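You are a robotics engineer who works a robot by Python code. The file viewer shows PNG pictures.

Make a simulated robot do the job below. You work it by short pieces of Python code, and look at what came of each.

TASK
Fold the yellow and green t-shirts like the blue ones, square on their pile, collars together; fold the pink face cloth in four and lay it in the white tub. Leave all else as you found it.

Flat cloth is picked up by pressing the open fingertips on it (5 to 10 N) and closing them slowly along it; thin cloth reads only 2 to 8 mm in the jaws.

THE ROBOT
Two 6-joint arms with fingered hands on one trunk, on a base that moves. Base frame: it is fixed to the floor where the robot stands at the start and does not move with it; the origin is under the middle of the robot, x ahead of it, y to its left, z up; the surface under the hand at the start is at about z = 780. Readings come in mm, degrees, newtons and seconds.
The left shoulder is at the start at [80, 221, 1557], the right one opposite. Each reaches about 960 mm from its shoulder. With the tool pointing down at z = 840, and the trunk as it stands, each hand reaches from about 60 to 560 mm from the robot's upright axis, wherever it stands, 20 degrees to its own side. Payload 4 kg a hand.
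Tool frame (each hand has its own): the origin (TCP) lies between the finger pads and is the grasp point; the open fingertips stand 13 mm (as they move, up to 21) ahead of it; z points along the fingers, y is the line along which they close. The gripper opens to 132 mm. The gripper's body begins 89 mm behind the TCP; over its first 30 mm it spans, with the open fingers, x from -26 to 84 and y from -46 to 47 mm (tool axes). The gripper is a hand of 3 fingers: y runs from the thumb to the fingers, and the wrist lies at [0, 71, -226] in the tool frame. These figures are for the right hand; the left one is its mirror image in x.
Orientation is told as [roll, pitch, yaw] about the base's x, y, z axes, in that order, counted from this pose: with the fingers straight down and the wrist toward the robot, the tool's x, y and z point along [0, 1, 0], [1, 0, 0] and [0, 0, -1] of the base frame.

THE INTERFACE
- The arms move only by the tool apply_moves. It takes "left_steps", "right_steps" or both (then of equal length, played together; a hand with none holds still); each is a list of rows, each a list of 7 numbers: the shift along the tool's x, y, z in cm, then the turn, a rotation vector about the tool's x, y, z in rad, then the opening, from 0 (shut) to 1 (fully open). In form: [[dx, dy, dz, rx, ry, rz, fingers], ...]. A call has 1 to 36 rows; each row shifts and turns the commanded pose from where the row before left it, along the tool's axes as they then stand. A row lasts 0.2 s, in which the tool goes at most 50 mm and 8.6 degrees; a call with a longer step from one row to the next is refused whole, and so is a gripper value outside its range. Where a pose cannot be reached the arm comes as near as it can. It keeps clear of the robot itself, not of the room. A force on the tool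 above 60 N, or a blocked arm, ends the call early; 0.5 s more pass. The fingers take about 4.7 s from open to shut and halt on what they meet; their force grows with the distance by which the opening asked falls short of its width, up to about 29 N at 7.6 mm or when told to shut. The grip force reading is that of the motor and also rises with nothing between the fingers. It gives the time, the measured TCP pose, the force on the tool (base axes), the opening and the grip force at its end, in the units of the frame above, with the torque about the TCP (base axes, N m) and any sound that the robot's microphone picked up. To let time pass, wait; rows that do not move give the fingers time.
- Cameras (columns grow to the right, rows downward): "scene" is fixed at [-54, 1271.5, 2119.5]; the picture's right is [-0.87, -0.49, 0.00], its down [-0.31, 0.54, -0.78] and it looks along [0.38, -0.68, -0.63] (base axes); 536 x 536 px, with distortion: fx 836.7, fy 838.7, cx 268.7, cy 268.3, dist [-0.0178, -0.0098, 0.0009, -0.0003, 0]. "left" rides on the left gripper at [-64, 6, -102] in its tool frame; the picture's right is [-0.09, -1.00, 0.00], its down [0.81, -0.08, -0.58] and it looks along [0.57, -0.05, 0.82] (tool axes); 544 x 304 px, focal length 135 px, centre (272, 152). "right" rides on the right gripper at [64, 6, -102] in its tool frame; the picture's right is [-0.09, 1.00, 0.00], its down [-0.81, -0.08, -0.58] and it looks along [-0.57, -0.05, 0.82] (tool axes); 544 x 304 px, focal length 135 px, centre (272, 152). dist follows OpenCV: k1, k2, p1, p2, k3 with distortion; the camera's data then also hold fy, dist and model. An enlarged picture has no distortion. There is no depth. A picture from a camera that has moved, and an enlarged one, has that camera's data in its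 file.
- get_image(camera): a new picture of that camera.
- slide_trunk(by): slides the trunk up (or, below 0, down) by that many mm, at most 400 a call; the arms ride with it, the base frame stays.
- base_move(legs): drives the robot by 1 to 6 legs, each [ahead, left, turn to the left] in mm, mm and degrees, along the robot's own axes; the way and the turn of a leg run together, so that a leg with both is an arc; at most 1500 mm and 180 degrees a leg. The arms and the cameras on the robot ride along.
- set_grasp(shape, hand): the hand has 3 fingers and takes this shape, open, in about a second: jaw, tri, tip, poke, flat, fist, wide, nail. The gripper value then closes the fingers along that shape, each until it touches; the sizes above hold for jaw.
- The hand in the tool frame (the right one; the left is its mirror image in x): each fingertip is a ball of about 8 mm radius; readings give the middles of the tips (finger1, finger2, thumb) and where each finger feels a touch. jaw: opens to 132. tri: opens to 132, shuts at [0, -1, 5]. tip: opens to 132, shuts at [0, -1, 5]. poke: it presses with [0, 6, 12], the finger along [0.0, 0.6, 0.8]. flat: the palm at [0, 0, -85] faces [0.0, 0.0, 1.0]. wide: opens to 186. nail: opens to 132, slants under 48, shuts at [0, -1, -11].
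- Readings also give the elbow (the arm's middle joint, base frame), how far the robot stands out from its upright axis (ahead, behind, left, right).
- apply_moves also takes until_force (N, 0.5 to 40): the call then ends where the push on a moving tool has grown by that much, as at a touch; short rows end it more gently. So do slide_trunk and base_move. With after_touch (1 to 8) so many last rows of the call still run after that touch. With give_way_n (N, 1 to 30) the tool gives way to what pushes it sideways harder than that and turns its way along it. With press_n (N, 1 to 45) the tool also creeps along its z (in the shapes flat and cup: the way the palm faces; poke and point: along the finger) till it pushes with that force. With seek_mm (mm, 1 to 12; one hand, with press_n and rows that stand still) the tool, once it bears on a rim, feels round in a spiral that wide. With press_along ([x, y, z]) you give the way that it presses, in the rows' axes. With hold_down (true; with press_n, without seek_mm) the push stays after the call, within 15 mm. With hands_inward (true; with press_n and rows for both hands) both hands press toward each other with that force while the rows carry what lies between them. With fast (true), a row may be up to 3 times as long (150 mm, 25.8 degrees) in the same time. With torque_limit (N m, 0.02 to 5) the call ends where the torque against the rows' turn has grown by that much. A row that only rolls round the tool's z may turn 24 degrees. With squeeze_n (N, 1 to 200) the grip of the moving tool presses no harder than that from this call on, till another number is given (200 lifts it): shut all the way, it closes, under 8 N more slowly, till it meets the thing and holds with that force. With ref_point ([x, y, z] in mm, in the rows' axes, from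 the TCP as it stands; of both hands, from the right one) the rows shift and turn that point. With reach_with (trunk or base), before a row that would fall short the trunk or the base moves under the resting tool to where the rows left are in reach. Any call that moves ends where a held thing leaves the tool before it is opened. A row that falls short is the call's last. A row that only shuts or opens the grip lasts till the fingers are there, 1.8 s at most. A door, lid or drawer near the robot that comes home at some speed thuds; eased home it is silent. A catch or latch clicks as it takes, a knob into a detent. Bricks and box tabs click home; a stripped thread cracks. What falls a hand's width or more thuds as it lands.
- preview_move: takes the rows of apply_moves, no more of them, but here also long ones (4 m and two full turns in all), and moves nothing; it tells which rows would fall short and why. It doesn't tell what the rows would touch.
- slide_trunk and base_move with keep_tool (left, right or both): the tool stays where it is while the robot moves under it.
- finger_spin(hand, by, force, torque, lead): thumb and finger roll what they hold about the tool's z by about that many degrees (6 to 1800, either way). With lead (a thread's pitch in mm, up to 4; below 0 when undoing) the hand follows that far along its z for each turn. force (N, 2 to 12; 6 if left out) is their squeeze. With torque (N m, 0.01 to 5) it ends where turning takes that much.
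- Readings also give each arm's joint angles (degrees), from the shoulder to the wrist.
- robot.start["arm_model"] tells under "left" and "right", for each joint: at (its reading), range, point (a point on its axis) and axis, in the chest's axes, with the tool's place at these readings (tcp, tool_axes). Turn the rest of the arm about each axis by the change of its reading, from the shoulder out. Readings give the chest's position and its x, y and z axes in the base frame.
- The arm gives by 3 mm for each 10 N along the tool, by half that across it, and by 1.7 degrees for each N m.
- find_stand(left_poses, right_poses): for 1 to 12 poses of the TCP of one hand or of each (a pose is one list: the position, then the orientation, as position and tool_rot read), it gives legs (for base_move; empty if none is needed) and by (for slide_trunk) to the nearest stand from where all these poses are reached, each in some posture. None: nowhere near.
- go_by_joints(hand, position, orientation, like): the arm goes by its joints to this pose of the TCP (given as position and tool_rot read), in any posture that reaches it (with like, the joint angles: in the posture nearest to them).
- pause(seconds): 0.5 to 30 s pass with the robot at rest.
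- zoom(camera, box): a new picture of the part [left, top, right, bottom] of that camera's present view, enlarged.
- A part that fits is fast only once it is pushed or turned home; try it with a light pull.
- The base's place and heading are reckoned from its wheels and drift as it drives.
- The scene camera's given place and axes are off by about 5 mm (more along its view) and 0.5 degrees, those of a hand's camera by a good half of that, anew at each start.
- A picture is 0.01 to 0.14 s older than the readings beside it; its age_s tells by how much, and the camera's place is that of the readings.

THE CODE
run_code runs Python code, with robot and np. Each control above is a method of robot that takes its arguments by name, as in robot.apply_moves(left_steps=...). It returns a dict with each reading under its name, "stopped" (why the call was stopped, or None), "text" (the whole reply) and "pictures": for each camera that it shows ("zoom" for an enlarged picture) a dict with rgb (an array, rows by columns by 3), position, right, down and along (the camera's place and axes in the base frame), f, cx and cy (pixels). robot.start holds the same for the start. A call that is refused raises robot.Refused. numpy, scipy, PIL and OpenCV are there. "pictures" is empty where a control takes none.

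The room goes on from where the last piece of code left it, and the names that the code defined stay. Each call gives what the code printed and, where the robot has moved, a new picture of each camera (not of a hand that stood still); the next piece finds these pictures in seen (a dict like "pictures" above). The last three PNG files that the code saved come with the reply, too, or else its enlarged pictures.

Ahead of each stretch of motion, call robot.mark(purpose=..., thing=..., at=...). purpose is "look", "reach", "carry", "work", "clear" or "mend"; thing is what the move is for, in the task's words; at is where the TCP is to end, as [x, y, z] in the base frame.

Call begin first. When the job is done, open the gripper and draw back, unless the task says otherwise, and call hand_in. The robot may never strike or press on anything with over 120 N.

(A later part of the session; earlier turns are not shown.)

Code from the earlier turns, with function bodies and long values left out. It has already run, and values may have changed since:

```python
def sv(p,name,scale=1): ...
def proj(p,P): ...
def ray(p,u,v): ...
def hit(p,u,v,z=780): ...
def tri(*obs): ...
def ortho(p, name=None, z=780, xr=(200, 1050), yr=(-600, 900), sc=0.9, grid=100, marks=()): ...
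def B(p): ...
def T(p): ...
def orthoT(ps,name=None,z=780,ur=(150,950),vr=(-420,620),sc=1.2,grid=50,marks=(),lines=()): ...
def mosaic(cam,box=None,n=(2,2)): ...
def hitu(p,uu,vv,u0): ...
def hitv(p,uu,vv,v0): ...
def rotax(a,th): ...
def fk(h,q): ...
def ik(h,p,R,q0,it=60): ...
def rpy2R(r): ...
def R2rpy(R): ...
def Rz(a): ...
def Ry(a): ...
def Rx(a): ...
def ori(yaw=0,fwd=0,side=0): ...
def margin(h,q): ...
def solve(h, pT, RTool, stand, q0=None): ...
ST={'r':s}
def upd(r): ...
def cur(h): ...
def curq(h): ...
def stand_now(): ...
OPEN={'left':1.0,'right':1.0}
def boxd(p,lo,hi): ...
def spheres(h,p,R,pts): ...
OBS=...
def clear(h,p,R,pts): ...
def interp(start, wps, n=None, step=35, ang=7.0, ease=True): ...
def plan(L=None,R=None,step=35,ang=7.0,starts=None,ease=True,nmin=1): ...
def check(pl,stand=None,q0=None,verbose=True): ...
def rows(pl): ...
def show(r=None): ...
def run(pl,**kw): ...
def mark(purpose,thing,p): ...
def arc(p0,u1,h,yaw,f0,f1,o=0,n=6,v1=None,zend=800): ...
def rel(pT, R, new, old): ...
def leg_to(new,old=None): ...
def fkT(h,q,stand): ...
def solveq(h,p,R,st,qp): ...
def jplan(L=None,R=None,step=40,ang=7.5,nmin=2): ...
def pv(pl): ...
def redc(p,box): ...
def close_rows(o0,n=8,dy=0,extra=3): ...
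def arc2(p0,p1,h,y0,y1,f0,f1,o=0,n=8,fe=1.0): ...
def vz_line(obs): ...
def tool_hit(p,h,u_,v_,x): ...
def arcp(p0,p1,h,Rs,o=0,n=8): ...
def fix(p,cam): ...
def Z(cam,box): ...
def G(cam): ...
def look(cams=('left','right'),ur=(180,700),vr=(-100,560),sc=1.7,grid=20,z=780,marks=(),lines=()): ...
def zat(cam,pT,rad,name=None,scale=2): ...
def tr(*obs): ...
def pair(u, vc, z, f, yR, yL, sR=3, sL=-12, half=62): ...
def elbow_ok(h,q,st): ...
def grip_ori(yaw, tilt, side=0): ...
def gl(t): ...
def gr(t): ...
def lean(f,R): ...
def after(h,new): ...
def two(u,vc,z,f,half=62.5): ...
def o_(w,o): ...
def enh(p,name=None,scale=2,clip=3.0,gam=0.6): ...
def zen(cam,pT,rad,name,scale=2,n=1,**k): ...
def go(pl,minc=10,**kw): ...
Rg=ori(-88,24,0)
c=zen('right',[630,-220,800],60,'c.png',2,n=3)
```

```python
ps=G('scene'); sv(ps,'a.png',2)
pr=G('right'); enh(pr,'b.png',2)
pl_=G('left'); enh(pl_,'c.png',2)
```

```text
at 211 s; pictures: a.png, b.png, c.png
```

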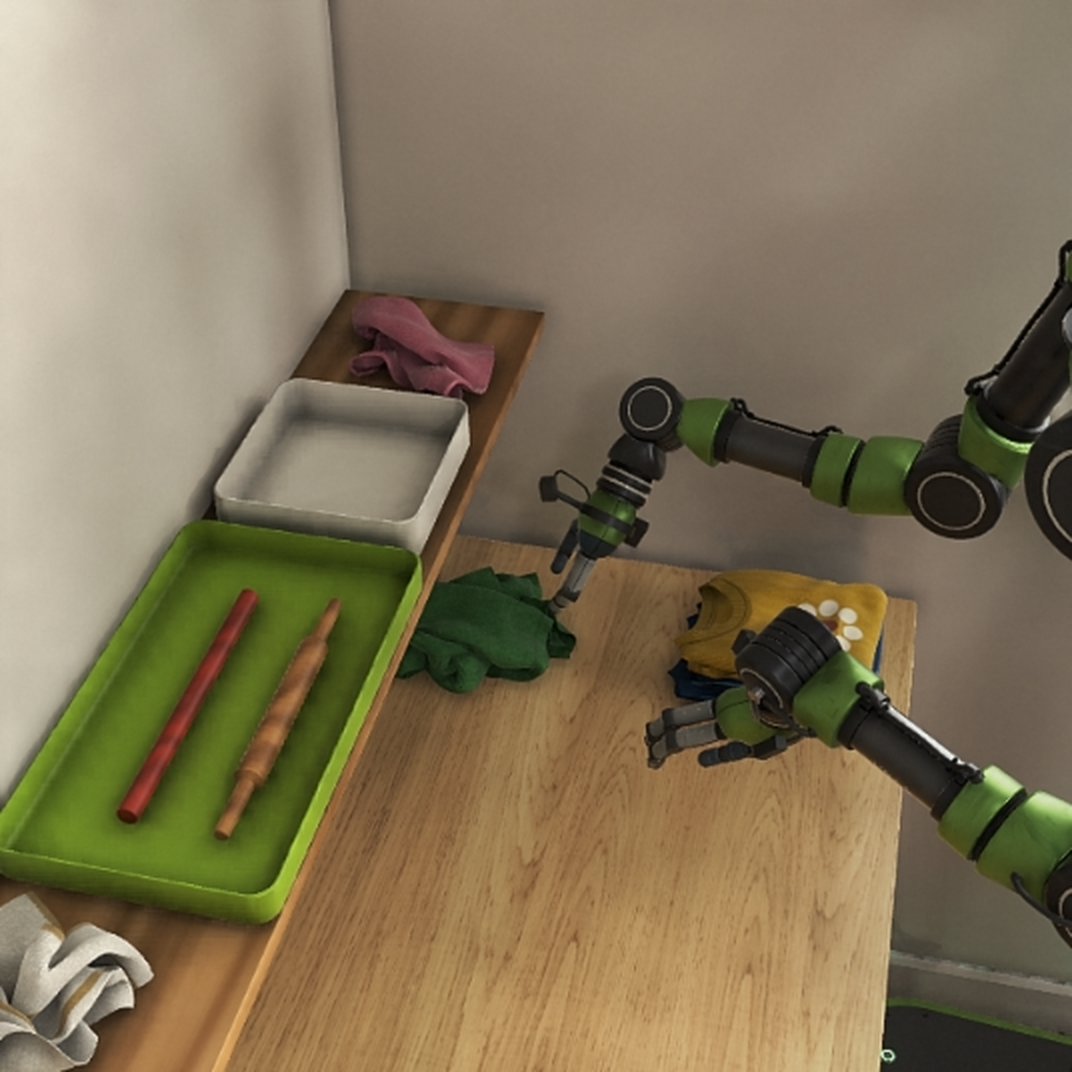

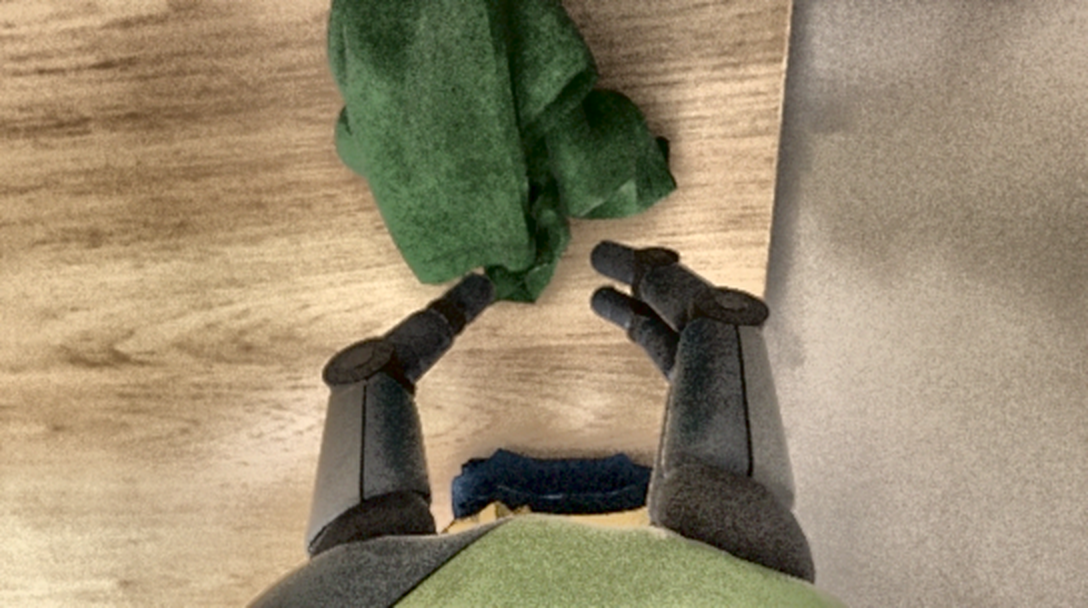

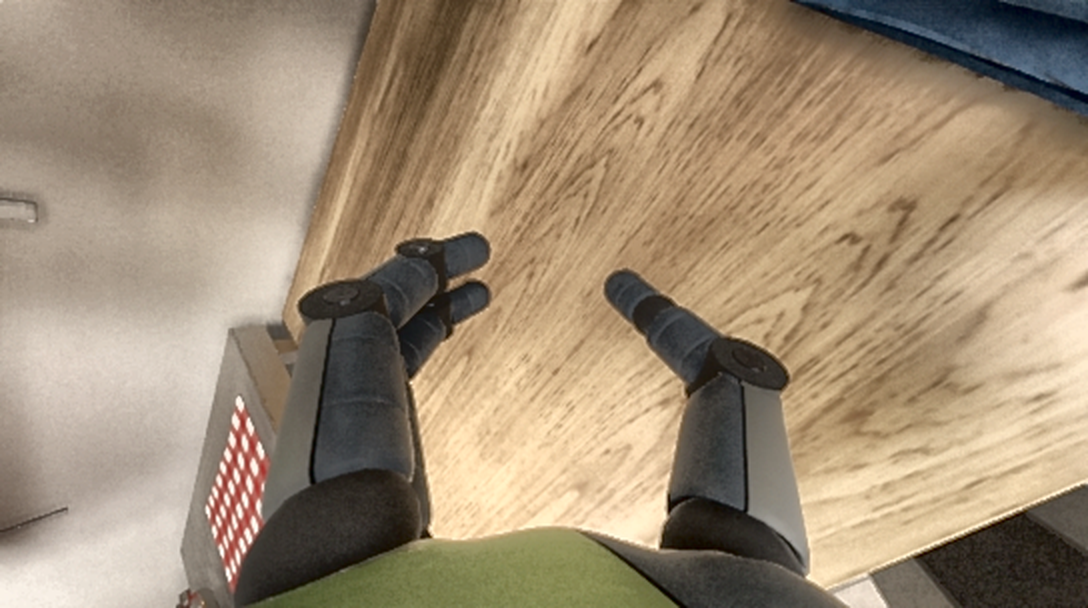

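```python
z1=zen('right',(650,-215,800),70,'a.png',2,n=4)
z2=zen('scene',(690,-210,800),130,'b.png',2,n=4)
z3=zen('scene',(635,-215,800),60,'c.png',2,n=4)
```

```text
at 211 s; pictures: a.png, b.png, c.png
```

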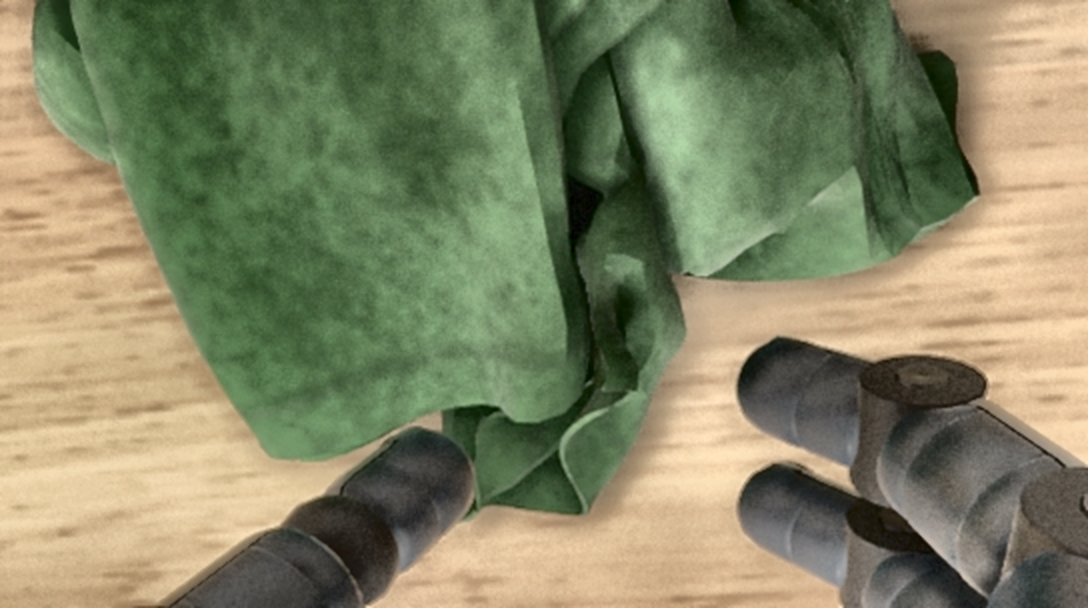

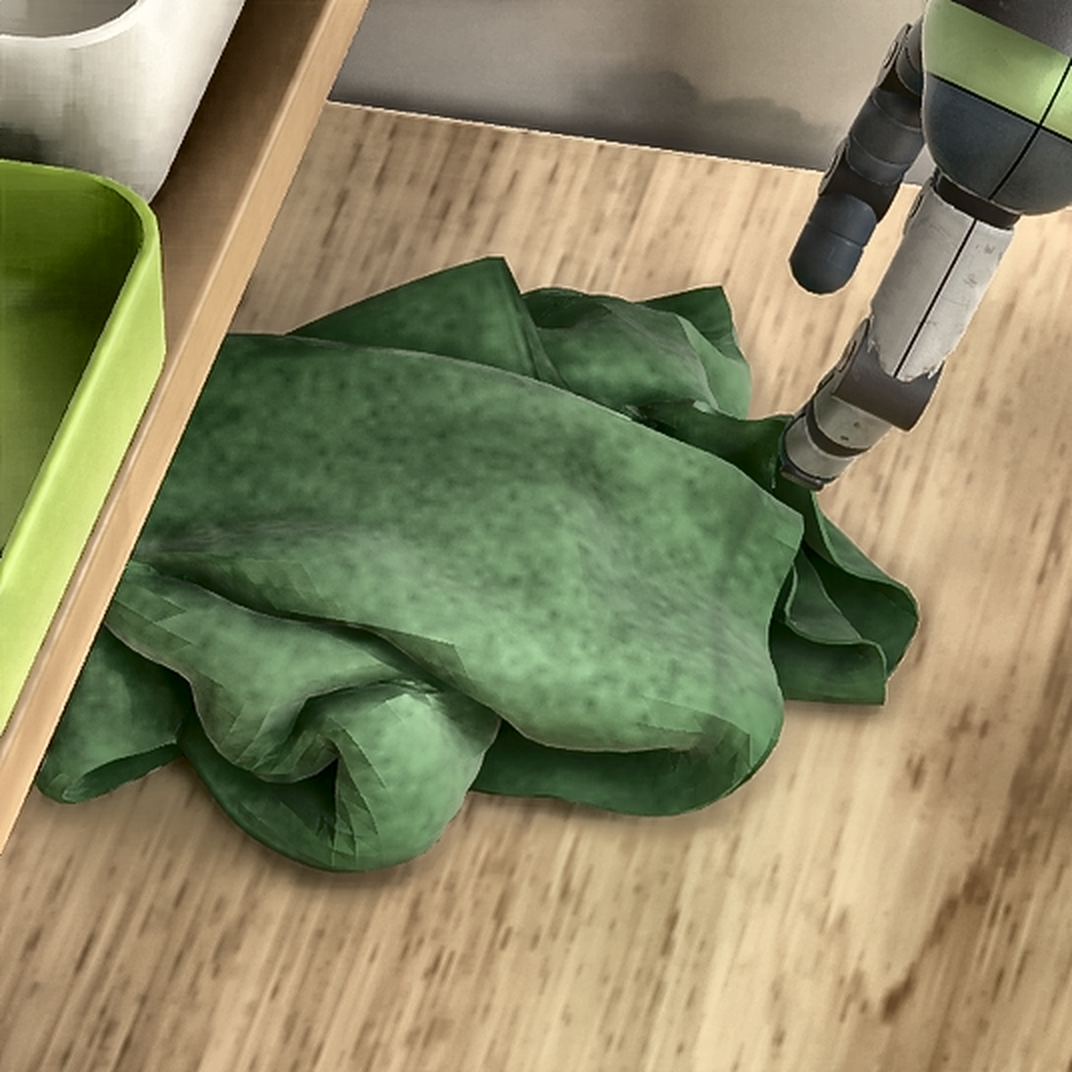

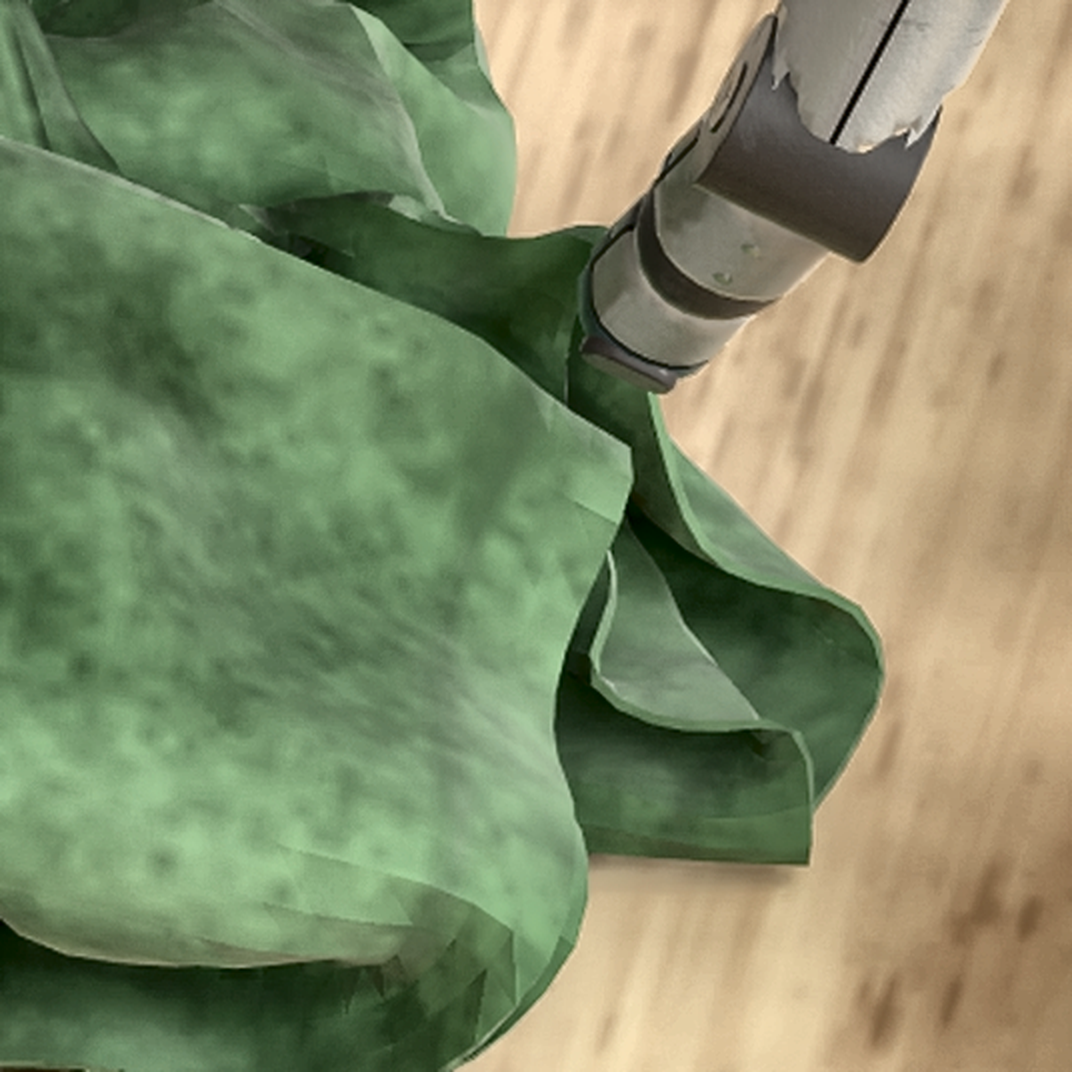

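```python
tr((z1,468,517),(z3,808,862))
tr((z1,585,513),(z3,812,810))
tr((z1,565,440),(z3,875,640))
tr((z1,643,392),(z3,650,395))
tr((z1,478,440),(z3,800,735))
tr((z1,555,415),(z3,630,450))
tr((z1,280,458),(z3,585,880))
tr((z1,978,195),(z2,722,288))
for (x,y) in [(468,517),(585,513),(645,392),(685,325),(675,275),(900,250),(978,195)]:
    print((x,y),np.round(T(hit(z1,x/2,y/2,783))))
r=ST['r']; print({k:r[k] for k in r if k not in('text','pictures')}.keys())
print(r['text'])
```

```text
[ 599. -188.  784.] [0.1 0.1]
[ 600. -217.  768.] [4.6 4.6]
[ 609. -218.  788.] [10.3 10.3]
[ 629. -236.  806.] [1.2 1.2]
[ 611. -197.  793.] [9.1 9.1]
[ 626. -216.  815.] [0.4 0.4]
[ 618. -153.  810.] [1.7 1.7]
[ 668. -311.  803.] [0.4 0.4]
(468, 517) [ 599. -188.  783.]
(585, 513) [ 599. -219.  783.]
(645, 392) [ 629. -237.  783.]
(685, 325) [ 645. -248.  783.]
(675, 275) [ 658. -246.  783.]
(900, 250) [ 660. -301.  783.]
(978, 195) [ 672. -320.  783.]
dict_keys(['stopped', 'time_s', 'left_position', 'left_tool_rot', 'left_wrist_force', 'left_moment', 'left_finger_gap', 'left_gripper_force', 'left_shape', 'left_fingertips', 'left_joint angles', 'left_elbow', 'right_position', 'right_tool_rot', 'right_wrist_force', 'right_moment', 'right_finger_gap', 'right_gripper_force', 'right_shape', 'right_fingertips', 'right_joint angles', 'right_elbow', 'trunk travel left (down, up)', 'robot x, y, heading', 'stands out', 'chest position', 'chest axes', 'arm_model', "left joints allow a turn about the tool's z of", "right joints allow a turn about the tool's z of", 'left_mean force', 'right_mean force', 'stopped in row 10 (right hand)', 'left_touch', 'stopped in row 6 (left hand)', 'right_touch', 'the right wrist leant on something, up to 6 N', 'the right wrist leant on something, up to 16 N', 'stops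 so far', 'stopped in row 14 (right hand)'])
time_s: 211.5
left_position: [402.8, 166.8, 899.5]
left_tool_rot: [-29.0, -30.9, 50.9]
left_wrist_force: [-0.2, 0.4, 1.0]
left_moment: [0.0, 0.07, -0.04]
left_finger_gap: 50.7
left_gripper_force: 0.1
left_shape: jaw
left_fingertips: [[-12.2, 32.6, 6.6], [11.9, 32.8, 5.3], [0.0, -35.4, 4.5]]
left_joint angles: [-27.6, -18.2, 0.0, 117.6, 19.8, -83.8, 50.2]
left_elbow: [-40.0, 298.0, 1087.0]
right_position: [657.5, -44.2, 858.1]
right_tool_rot: [24.3, -1.0, -71.9]
right_wrist_force: [0.9, -1.4, -0.6]
right_moment: [0.27, 0.11, 0.09]
right_finger_gap: 44.4
right_gripper_force: 0.0
right_shape: jaw
right_fingertips: [[11.3, 30.4, 4.6], [-11.3, 29.4, 4.3], [0.6, -31.5, 4.4]]
right_joint angles: [9.4, 12.5, 0.0, 78.6, 44.2, -83.1, 62.8]
right_elbow: [246.0, -151.0, 1097.0]
right joints allow a turn about the tool's z of: [90.0, -250.0]
trunk travel left (down, up): [-707.0, 133.0]
robot x, y, heading: [3.1, 44.8, 11.7]
stands out: [650.0, 290.0, 330.0, 360.0]
chest position: [7.0, 43.6, 1455.0]
chest axes: [[0.979, 0.2039, -0.0016], [-0.2039, 0.979, 0.0003], [0.0017, 0.0001, 1.0]]
stops so far: 1
at 211 s; pictures: none, as the robot has not moved
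```

```python
Rg=ori(-88,10,0)
p=plan(R=[((614,-216,835),ori(-88,15,0),0.40),((617,-215,803),Rg,0.40)],step=20)
rs=check(p); pv(p)
```

```text
right {'n': 4, 'err': np.float64(0.0), 'margin': 30, 'jump': 7, 'clear': (40, 'wallR', 0), 'q': array([  6.,  24.,  55.,  41., -83.,  66.])}
['every row is in reach']
at 211 s; pictures: scene
```

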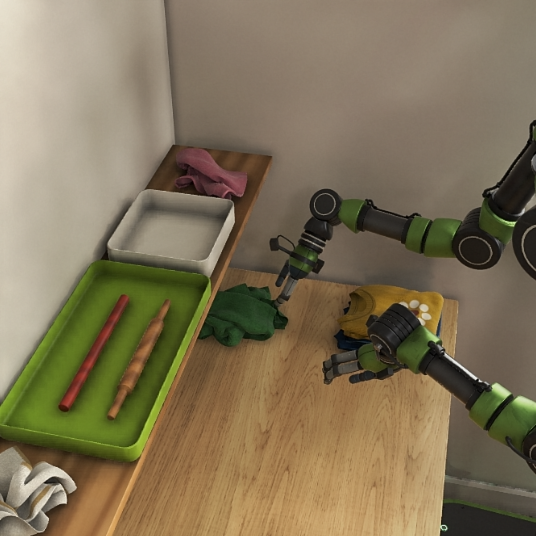

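```python
Rg=ori(-68,10,0)
p=plan(R=[((612,-217,832),ori(-75,14,0),0.37),((615,-215,802),Rg,0.37)],step=20)
mark('reach','green t-shirt',(615,-215,797))
go(p)
r=upd(robot.apply_moves(right_steps=[[0,0,0,0,0,0,0.37]]*4+close_rows(0.37,9,0),press_n=7)); OPEN['right']=0
show()
z1=zen('right',(625,-215,795),60,'a.png',2,n=2)
z3=zen('scene',(635,-215,800),70,'b.png',2,n=2)
```

```text
right {'n': 5, 'err': np.float64(0.0), 'margin': 23, 'jump': 9, 'clear': (40, 'wallR', 0), 'q': array([  6.,  28.,  49.,  35., -92.,  51.])}
['every row is in reach']
left [433.6  45.5 899.5] z [ 0.64 -0.15 -0.75] y [0.71 0.48 0.51] F [-0.1, 0.2, 0.7] gap 50.7 gf 0.0 q [-28. -18. 118.  20. -84.  50.]
right [ 618.1 -215.1  792.6] z [ 0.17 -0.   -0.98] y [ 0.37 -0.93  0.07] F [0.7, -2.6, 6.6] gap 9.0 gf 29.0 q [  5.  28.  47.  34. -90.  50.]
stand [  15.7   42.1   -4.8 1455. ] t 219.2 stopped None
at 219 s; pictures: scene, right, a.png, b.png
```

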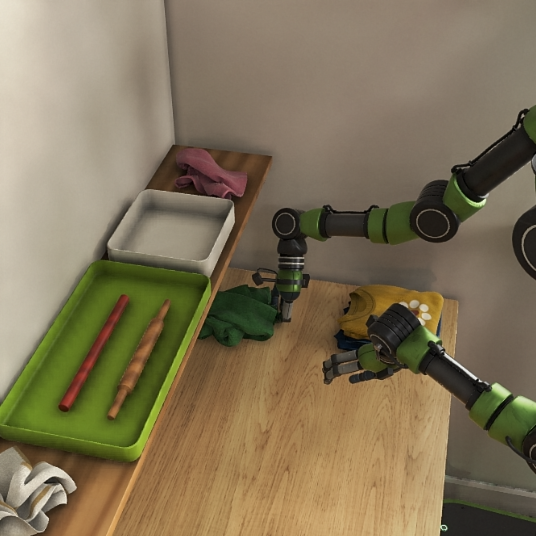

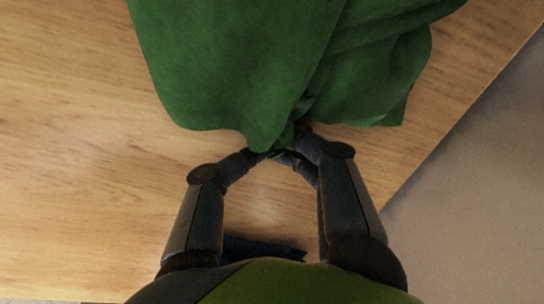

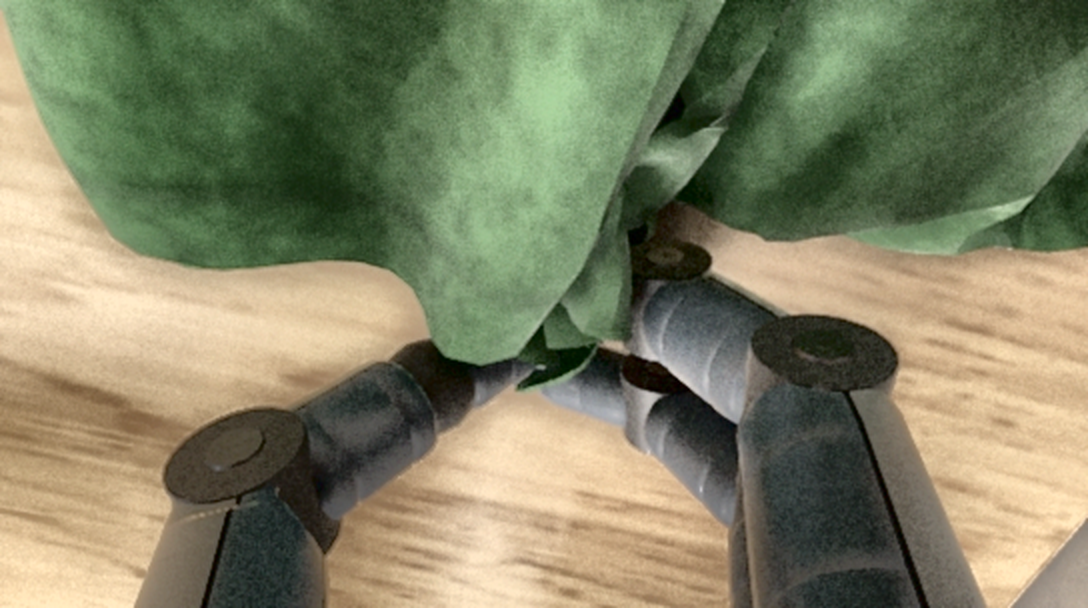

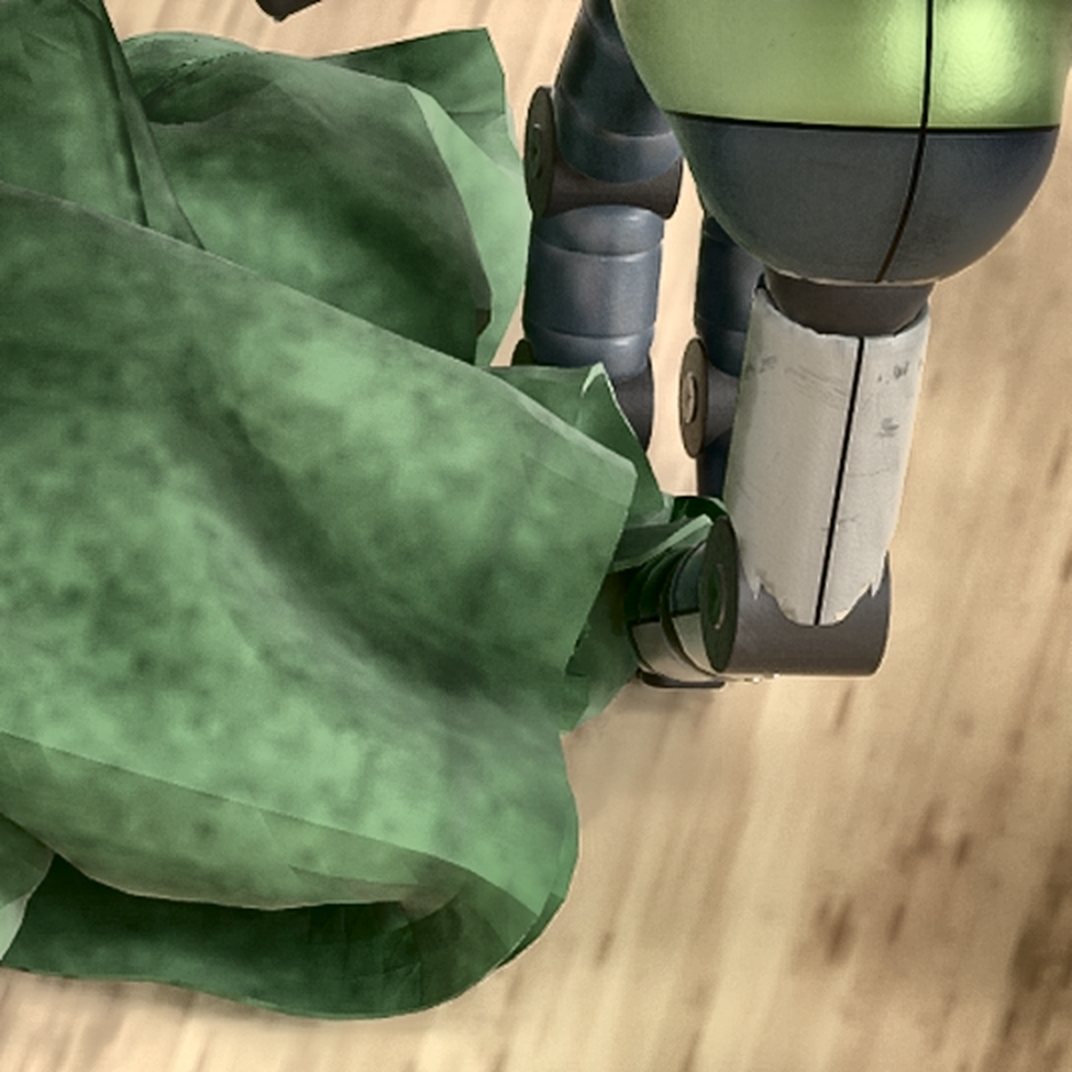

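```python
Rw=[((610,-195,840),ori(-68,16,0),0),((570,-90,930),ori(-70,32,5),0),((520,40,1060),ori(-75,52,10),0),((480,120,1230),ori(-80,72,15),0),((470,130,1340),ori(-80,82,15),0)]
Lw=[((420,130,920),ori(35,40,-10),0.5),((410,230,950),ori(50,42,-20),0.5),((400,310,980),ori(60,45,-30),0.5),((390,350,1000),ori(60,45,-40),0.5),((390,360,1010),ori(60,45,-42),0.5)]
p=plan(L=Lw,R=Rw,step=30)
rs=check(p); pv(p)
for i in (0,5,10,15,20,len(p['right'][0])-1):
    print(i,np.round(p['right'][0][i]),np.round(p['right'][1][i][:,2],2),np.round(p['left'][0][i]),np.round(p['left'][1][i][:,2],2),np.round(p['left'][1][i][:,1],2))
```

```text
left {'n': 26, 'err': np.float64(152.7), 'margin': 0, 'jump': 9, 'clear': (137, 'table', 0), 'q': array([  71.,  -10.,  112.,   85., -115.,   40.])}
right {'n': 26, 'err': np.float64(0.1), 'margin': 5, 'jump': 8, 'clear': (41, 'shelf', 2), 'q': array([-59.,   7., 142., -14., -63., 106.])}
arm-arm 122
["left hand would fall short: row 7, 8, 9, 10, 11, 12, 13, 14, 15, 16, 17, 18, 19, 20, 21, 22, 23, 24, 25 (row 7: the arm would meet the robot's body; short by 21.0 mm and 5.0 degrees; the last pose is in reach with the trunk moved by -350.0 mm; with reach_with the robot looks for a place from which the rows are in reach)"]
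0 [ 618. -215.  793.] [ 0.17 -0.   -0.98] [434.  46. 900.] [ 0.64 -0.15 -0.75] [0.71 0.48 0.51]
5 [ 601. -172.  865.] [ 0.35  0.02 -0.94] [416. 164. 929.] [ 0.65 -0.17 -0.74] [0.59 0.73 0.34]
10 [558. -58. 958.] [ 0.6   0.09 -0.8 ] [408. 252. 958.] [ 0.68 -0.28 -0.68] [0.45 0.89 0.08]
15 [ 520.   39. 1059.] [ 0.79  0.11 -0.61] [400. 310. 980.] [ 0.71 -0.35 -0.61] [ 0.35  0.93 -0.12]
20 [ 488.  108. 1184.] [ 0.92  0.09 -0.38] [391. 343. 995.] [ 0.71 -0.43 -0.56] [ 0.35  0.9  -0.25]
26 [ 470.  130. 1340.] [ 0.99  0.04 -0.13] [ 390.  360. 1010.] [ 0.71 -0.47 -0.53] [ 0.35  0.88 -0.32]
at 219 s; pictures: scene
```

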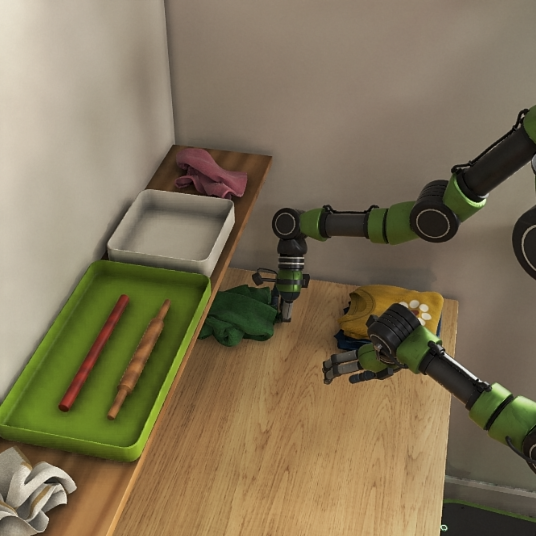

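```python
def yawed(a,R): return Rz(a)@R
for Lend in [((440,330,1060),yawed(-25,ori(60,65,0))),((450,330,1100),yawed(-30,ori(80,75,0))),((440,300,1000),ori(30,50,-10)),((460,330,1100),yawed(-20,ori(80,70,0))),((480,340,1050),yawed(-30,ori(80,70,0)))]:
    Lw=[(Lend[0],Lend[1],0.6)]
    p=plan(L=Lw,R=Rw,step=30)
    print(Lend[0]); rs=check(p); pv(p)
```

```text
(440, 330, 1060)
left {'n': 24, 'err': np.float64(89.3), 'margin': 0, 'jump': 4, 'clear': (137, 'table', 0), 'q': array([  55.,  -13.,  128.,   60., -115.,   -2.])}
right {'n': 24, 'err': np.float64(0.1), 'margin': 5, 'jump': 13, 'clear': (41, 'shelf', 2), 'q': array([-59.,   7., 142., -14., -63., 106.])}
arm-arm 110
["left hand would fall short: row 12, 13, 14, 15, 16, 17, 18, 19, 20, 21, 22, 23, 24 (row 12: the arm would meet the robot's body; short by 6.0 mm and 1.0 degrees; the last pose is in reach with the trunk moved by -550.0 mm; with reach_with the robot looks for a place from which the rows are in reach)"]
(450, 330, 1100)
left {'n': 24, 'err': np.float64(93.1), 'margin': 0, 'jump': 5, 'clear': (137, 'table', 0), 'q': array([  59.,  -10.,  121.,   84., -115.,   16.])}
right {'n': 24, 'err': np.float64(0.1), 'margin': 5, 'jump': 13, 'clear': (41, 'shelf', 2), 'q': array([-59.,   7., 142., -14., -63., 106.])}
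arm-arm 124
["left hand would fall short: row 11, 12, 13, 14, 15, 16, 17, 18, 19, 20, 21, 22, 23, 24 (row 11: the arm would meet the robot's body; short by 12.0 mm and 2.0 degrees; the last pose is in reach with the trunk moved by -300.0 mm; with reach_with the robot looks for a place from which the rows are in reach)"]
(440, 300, 1000)
left {'n': 24, 'err': np.float64(0.1), 'margin': 5, 'jump': 3, 'clear': (137, 'table', 0), 'q': array([  35.,  -23.,  134.,   34., -110.,    5.])}
right {'n': 24, 'err': np.float64(0.1), 'margin': 5, 'jump': 13, 'clear': (41, 'shelf', 2), 'q': array([-59.,   7., 142., -14., -63., 106.])}
arm-arm 83
["left hand would fall short: row 17, 18, 19, 20, 21, 22, 23, 24 (row 17: the arm would meet the robot's body; short by 9.0 mm and 0.0 degrees; another posture of the arm reaches the last pose; with reach_with the robot looks for a place from which the rows are in reach)"]
(460, 330, 1100)
left {'n': 24, 'err': np.float64(28.4), 'margin': 0, 'jump': 5, 'clear': (137, 'table', 0), 'q': array([  55.,  -14.,  128.,   78., -115.,   23.])}
right {'n': 24, 'err': np.float64(0.1), 'margin': 5, 'jump': 13, 'clear': (41, 'shelf', 2), 'q': array([-59.,   7., 142., -14., -63., 106.])}
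arm-arm 113
["left hand would fall short: row 12, 13, 14, 15, 16, 17, 18, 19, 20, 21, 22, 23, 24 (row 12: the arm would meet the robot's body; short by 15.0 mm and 2.0 degrees; the last pose is in reach with the trunk moved by 100.0 mm; with reach_with the robot looks for a place from which the rows are in reach)"]
(480, 340, 1050)
left {'n': 24, 'err': np.float64(68.0), 'margin': 0, 'jump': 5, 'clear': (137, 'table', 0), 'q': array([  54.,   -7.,  113.,   75., -115.,   11.])}
right {'n': 24, 'err': np.float64(0.1), 'margin': 5, 'jump': 13, 'clear': (41, 'shelf', 2), 'q': array([-59.,   7., 142., -14., -63., 106.])}
arm-arm 127
["left hand would fall short: row 11, 12, 13, 14, 15, 16, 17, 18, 19, 20, 21, 22, 23, 24 (row 11: the arm would meet the robot's body; short by 4.0 mm and 0.0 degrees; the last pose is in reach with the trunk moved by -400.0 mm; with reach_with the robot looks for a place from which the rows are in reach)"]
at 219 s; pictures: scene
```

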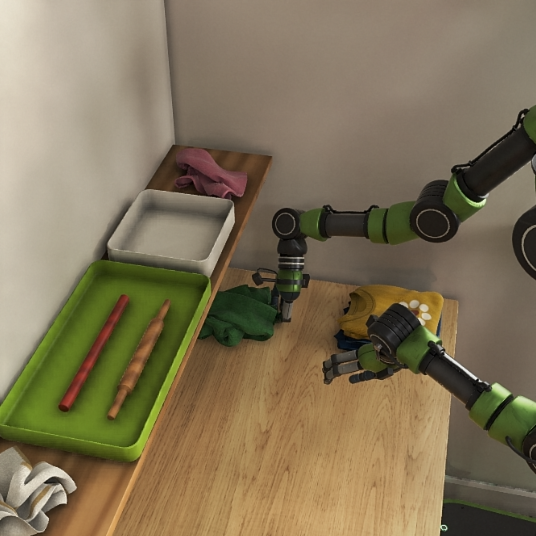

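```python
Rw=[((610,-195,840),ori(-68,16,0),0),((585,-110,925),ori(-70,32,5),0)]
Lw=[((450,100,930),ori(30,42,-10),0.5),((480,190,990),ori(45,50,-10),0.6)]
p=plan(L=Lw,R=Rw,step=25)
mark('carry','green t-shirt',(585,-110,925))
go(p); show()
z3=zen('scene',(640,-160,860),180,'a.png',2,n=2)
enh(G('right'),'b.png',2)
```

```text
left {'n': 9, 'err': np.float64(0.0), 'margin': 17, 'jump': 5, 'clear': (137, 'table', 0), 'q': array([  9., -23., 130.,  38., -89.,  36.])}
right {'n': 9, 'err': np.float64(0.1), 'margin': 20, 'jump': 9, 'clear': (40, 'shelf', 2), 'q': array([ -4.,   5.,  98.,  42., -87.,  63.])}
arm-arm 196
['every row is in reach']
left [479.2 189.2 989.9] z [ 0.77 -0.11 -0.63] y [0.45 0.79 0.41] F [-0.6, 0.2, 0.9] gap 78.9 gf 0.0 q [  9. -24. 131.  38. -89.  36.]
right [ 583.8 -109.3  922.3] z [ 0.53  0.08 -0.84] y [ 0.29 -0.95  0.1 ] F [0.8, -1.1, -1.7] gap 3.6 gf 12.7 q [ -4.   4.  99.  43. -87.  62.]
stand [  15.7   42.1   -4.8 1455. ] t 222.6 stopped None
at 223 s; pictures: scene, right, left, a.png, b.png
```

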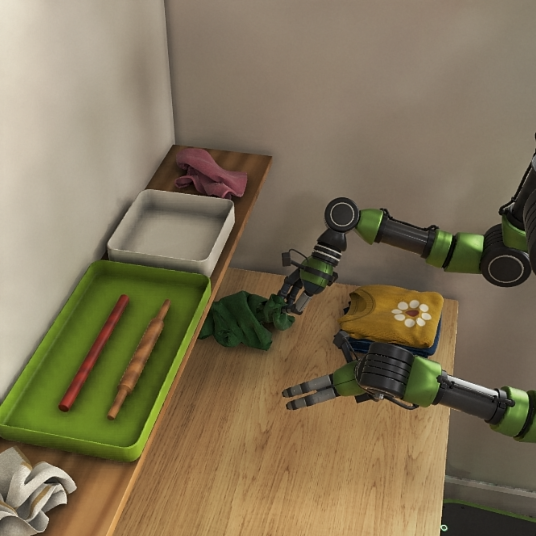

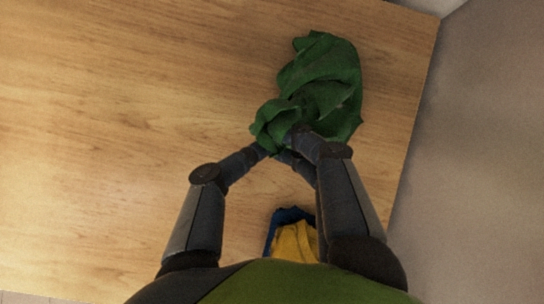

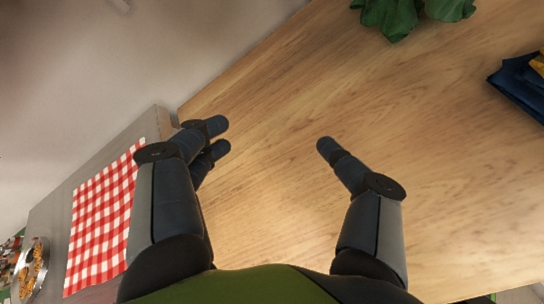

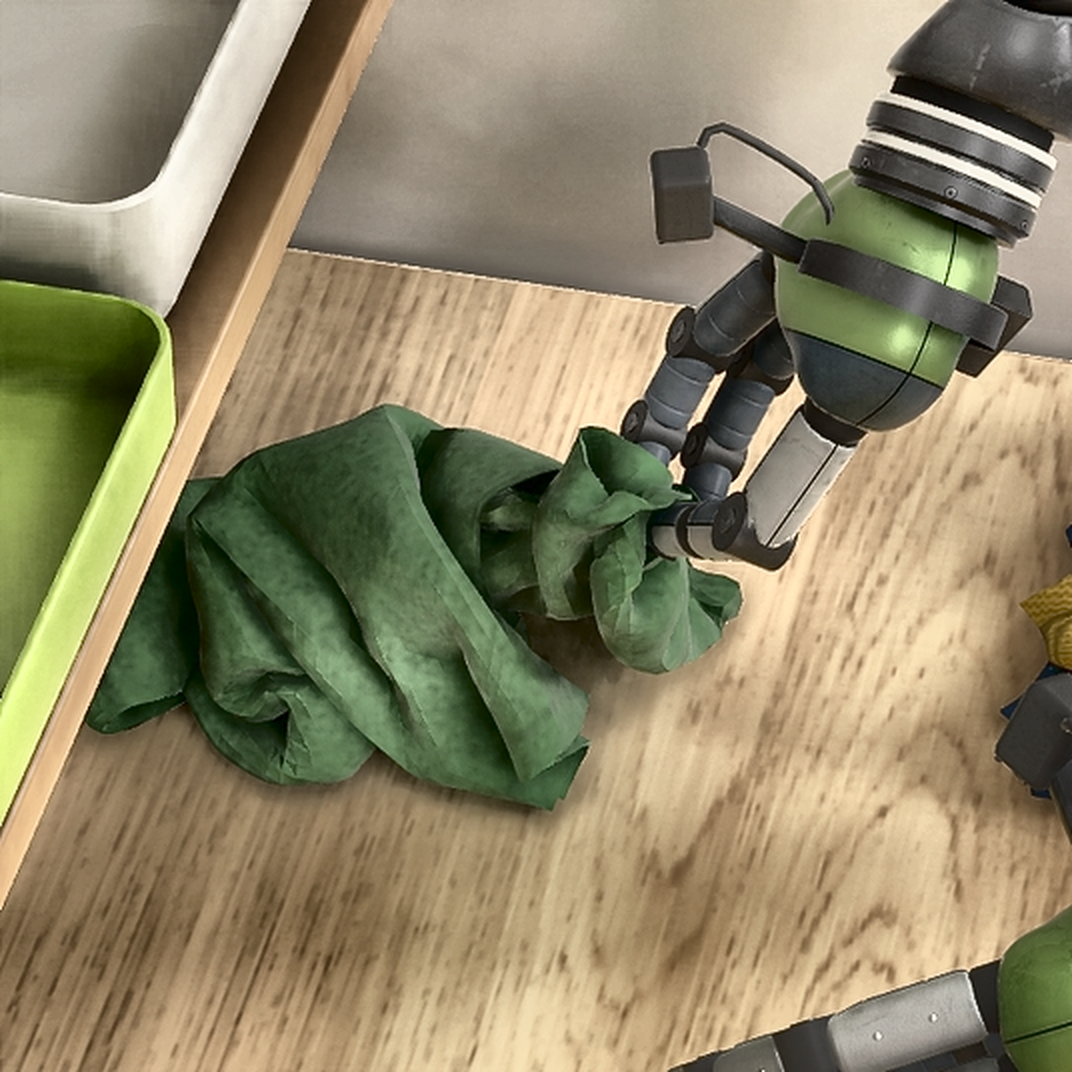

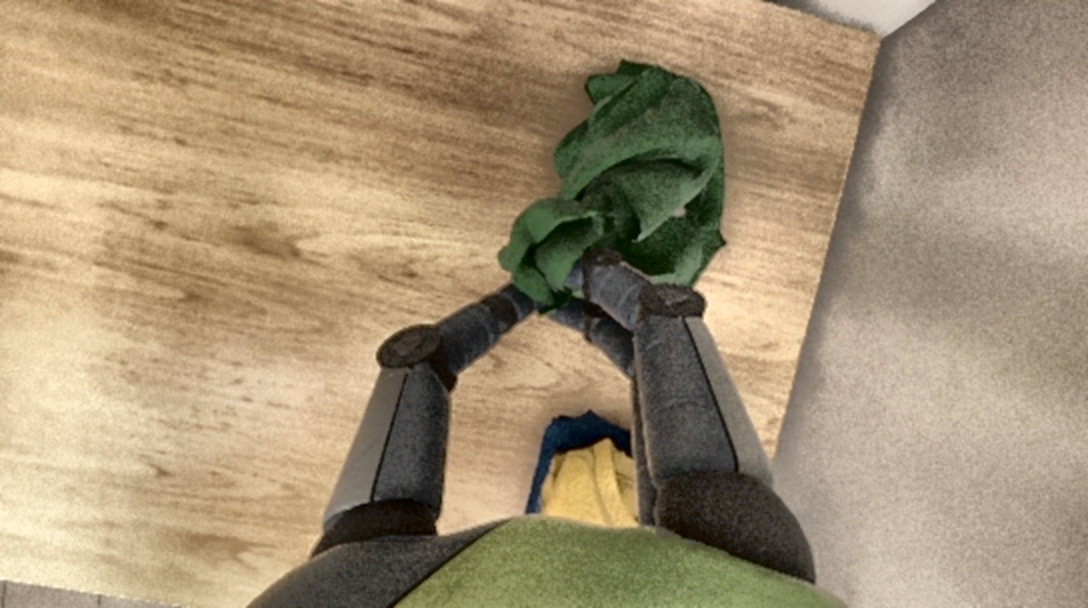

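```python
z1=zen('right',(600,-115,905),50,'a.png',2,n=4)
z3=zen('scene',(600,-125,890),80,'b.png',2,n=4)
z2=zen('left',(640,-150,830),170,'c.png',2,n=4)
print(ST['r']['right_fingertips'],ST['r'].get('right_touch'))
```

```text
[[12.0, 7.7, 4.3], [-12.2, 8.2, 3.6], [-0.7, -5.1, 1.1]] [None, [-16.6, 3.9, 10.2], None]
at 223 s; pictures: a.png, b.png, c.png
```

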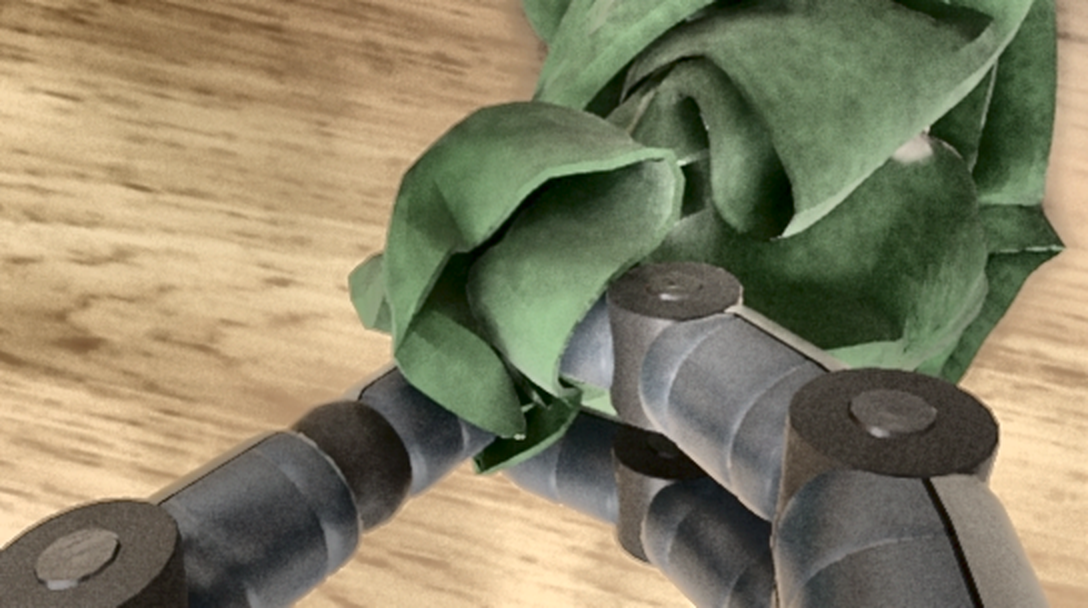

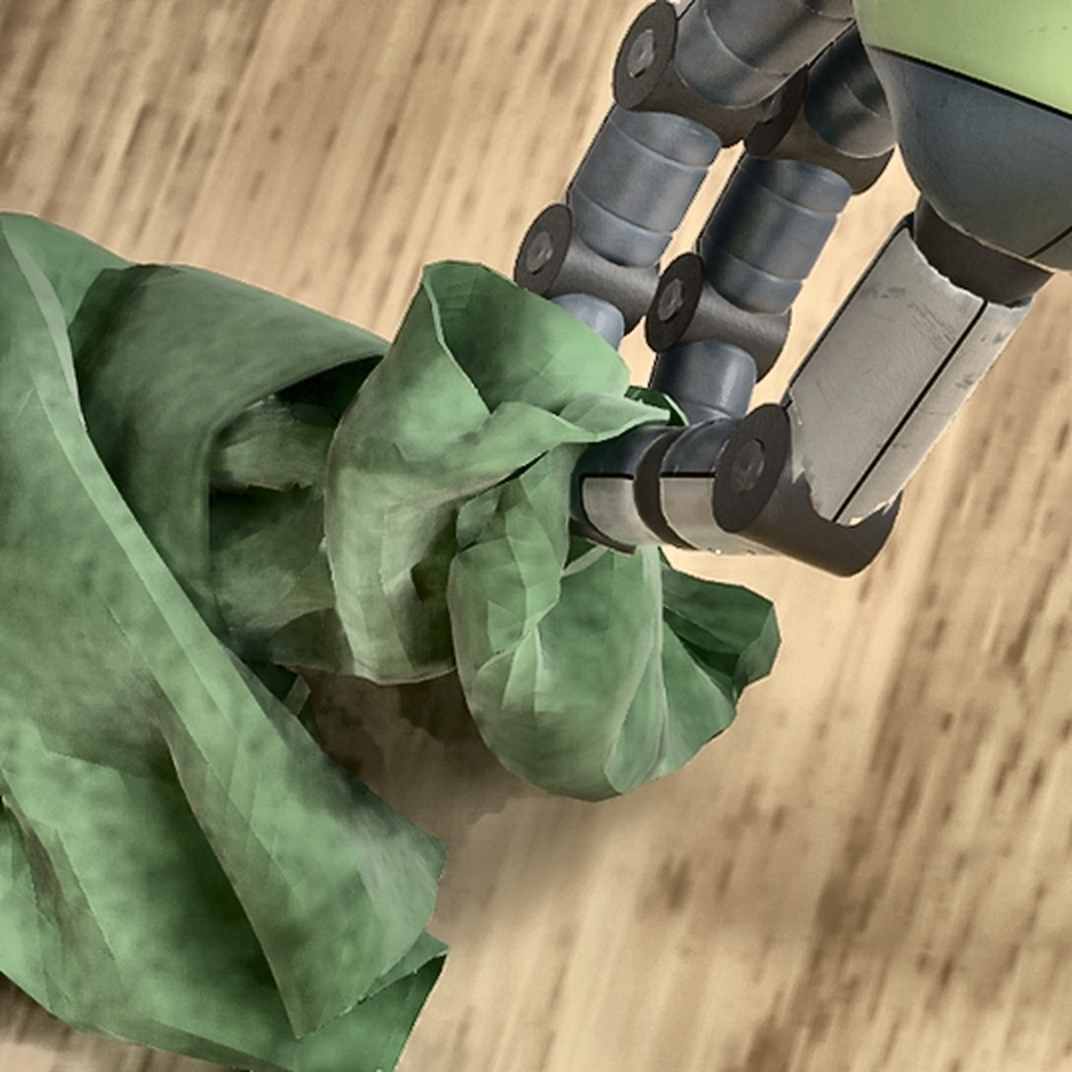

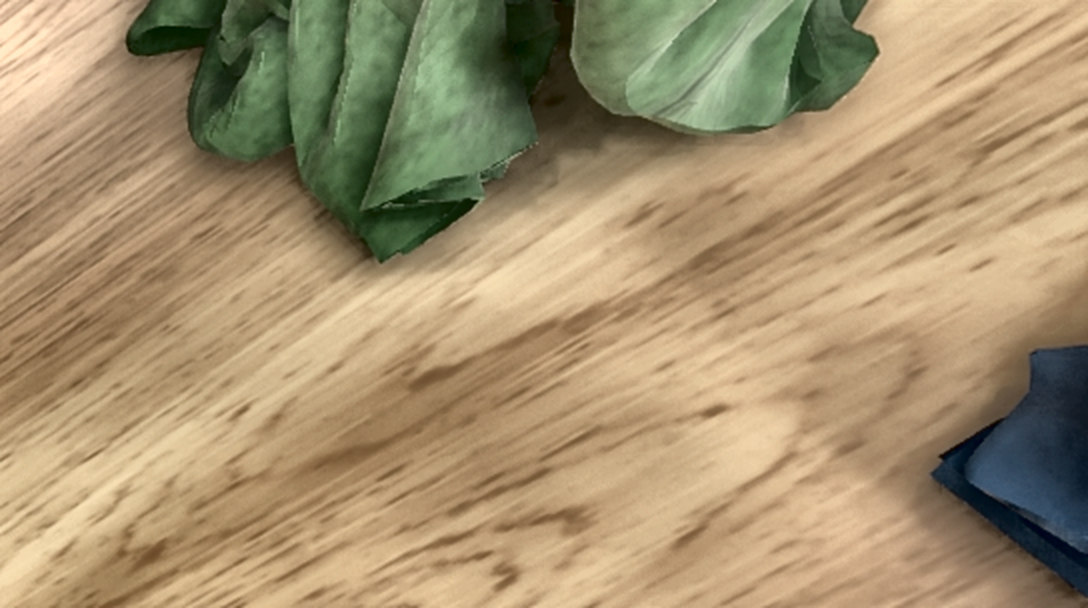

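```python
new=(-45,150,0,1455)
leg=leg_to(new);print(leg)
pr_,Rr_=cur('right');st=stand_now()
pe=Rz(new[2]-st[2])@(pr_-np.array([st[0],st[1],0]))+np.array([new[0],new[1],0]);print(pe)
mark('carry','green t-shirt',pe)
r=upd(robot.base_move(legs=[leg]));show()
z3=zen('scene',(620,-60,860),230,'a.png',2,n=2)
```

```text
[-65.18149071787884, 105.31975659012686, 4.800000000000001]
[533.77439999  46.68531605 922.3       ]
left [405.4 334.4 990. ] z [ 0.77 -0.05 -0.63] y [0.39 0.83 0.41] F [-0.4, 0.3, 1.1] gap 78.9 gf 0.0 q [  9. -24. 131.  38. -89.  36.]
right [535.   45.8 922.3] z [ 0.52  0.12 -0.84] y [ 0.37 -0.92  0.09] F [1.6, -0.8, -0.9] gap 3.6 gf 12.9 q [ -4.   4.  99.  43. -87.  62.]
stand [ -42.5  148.4    0.  1455. ] t 224.8 stopped None
at 225 s; pictures: scene, right, left, a.png
```

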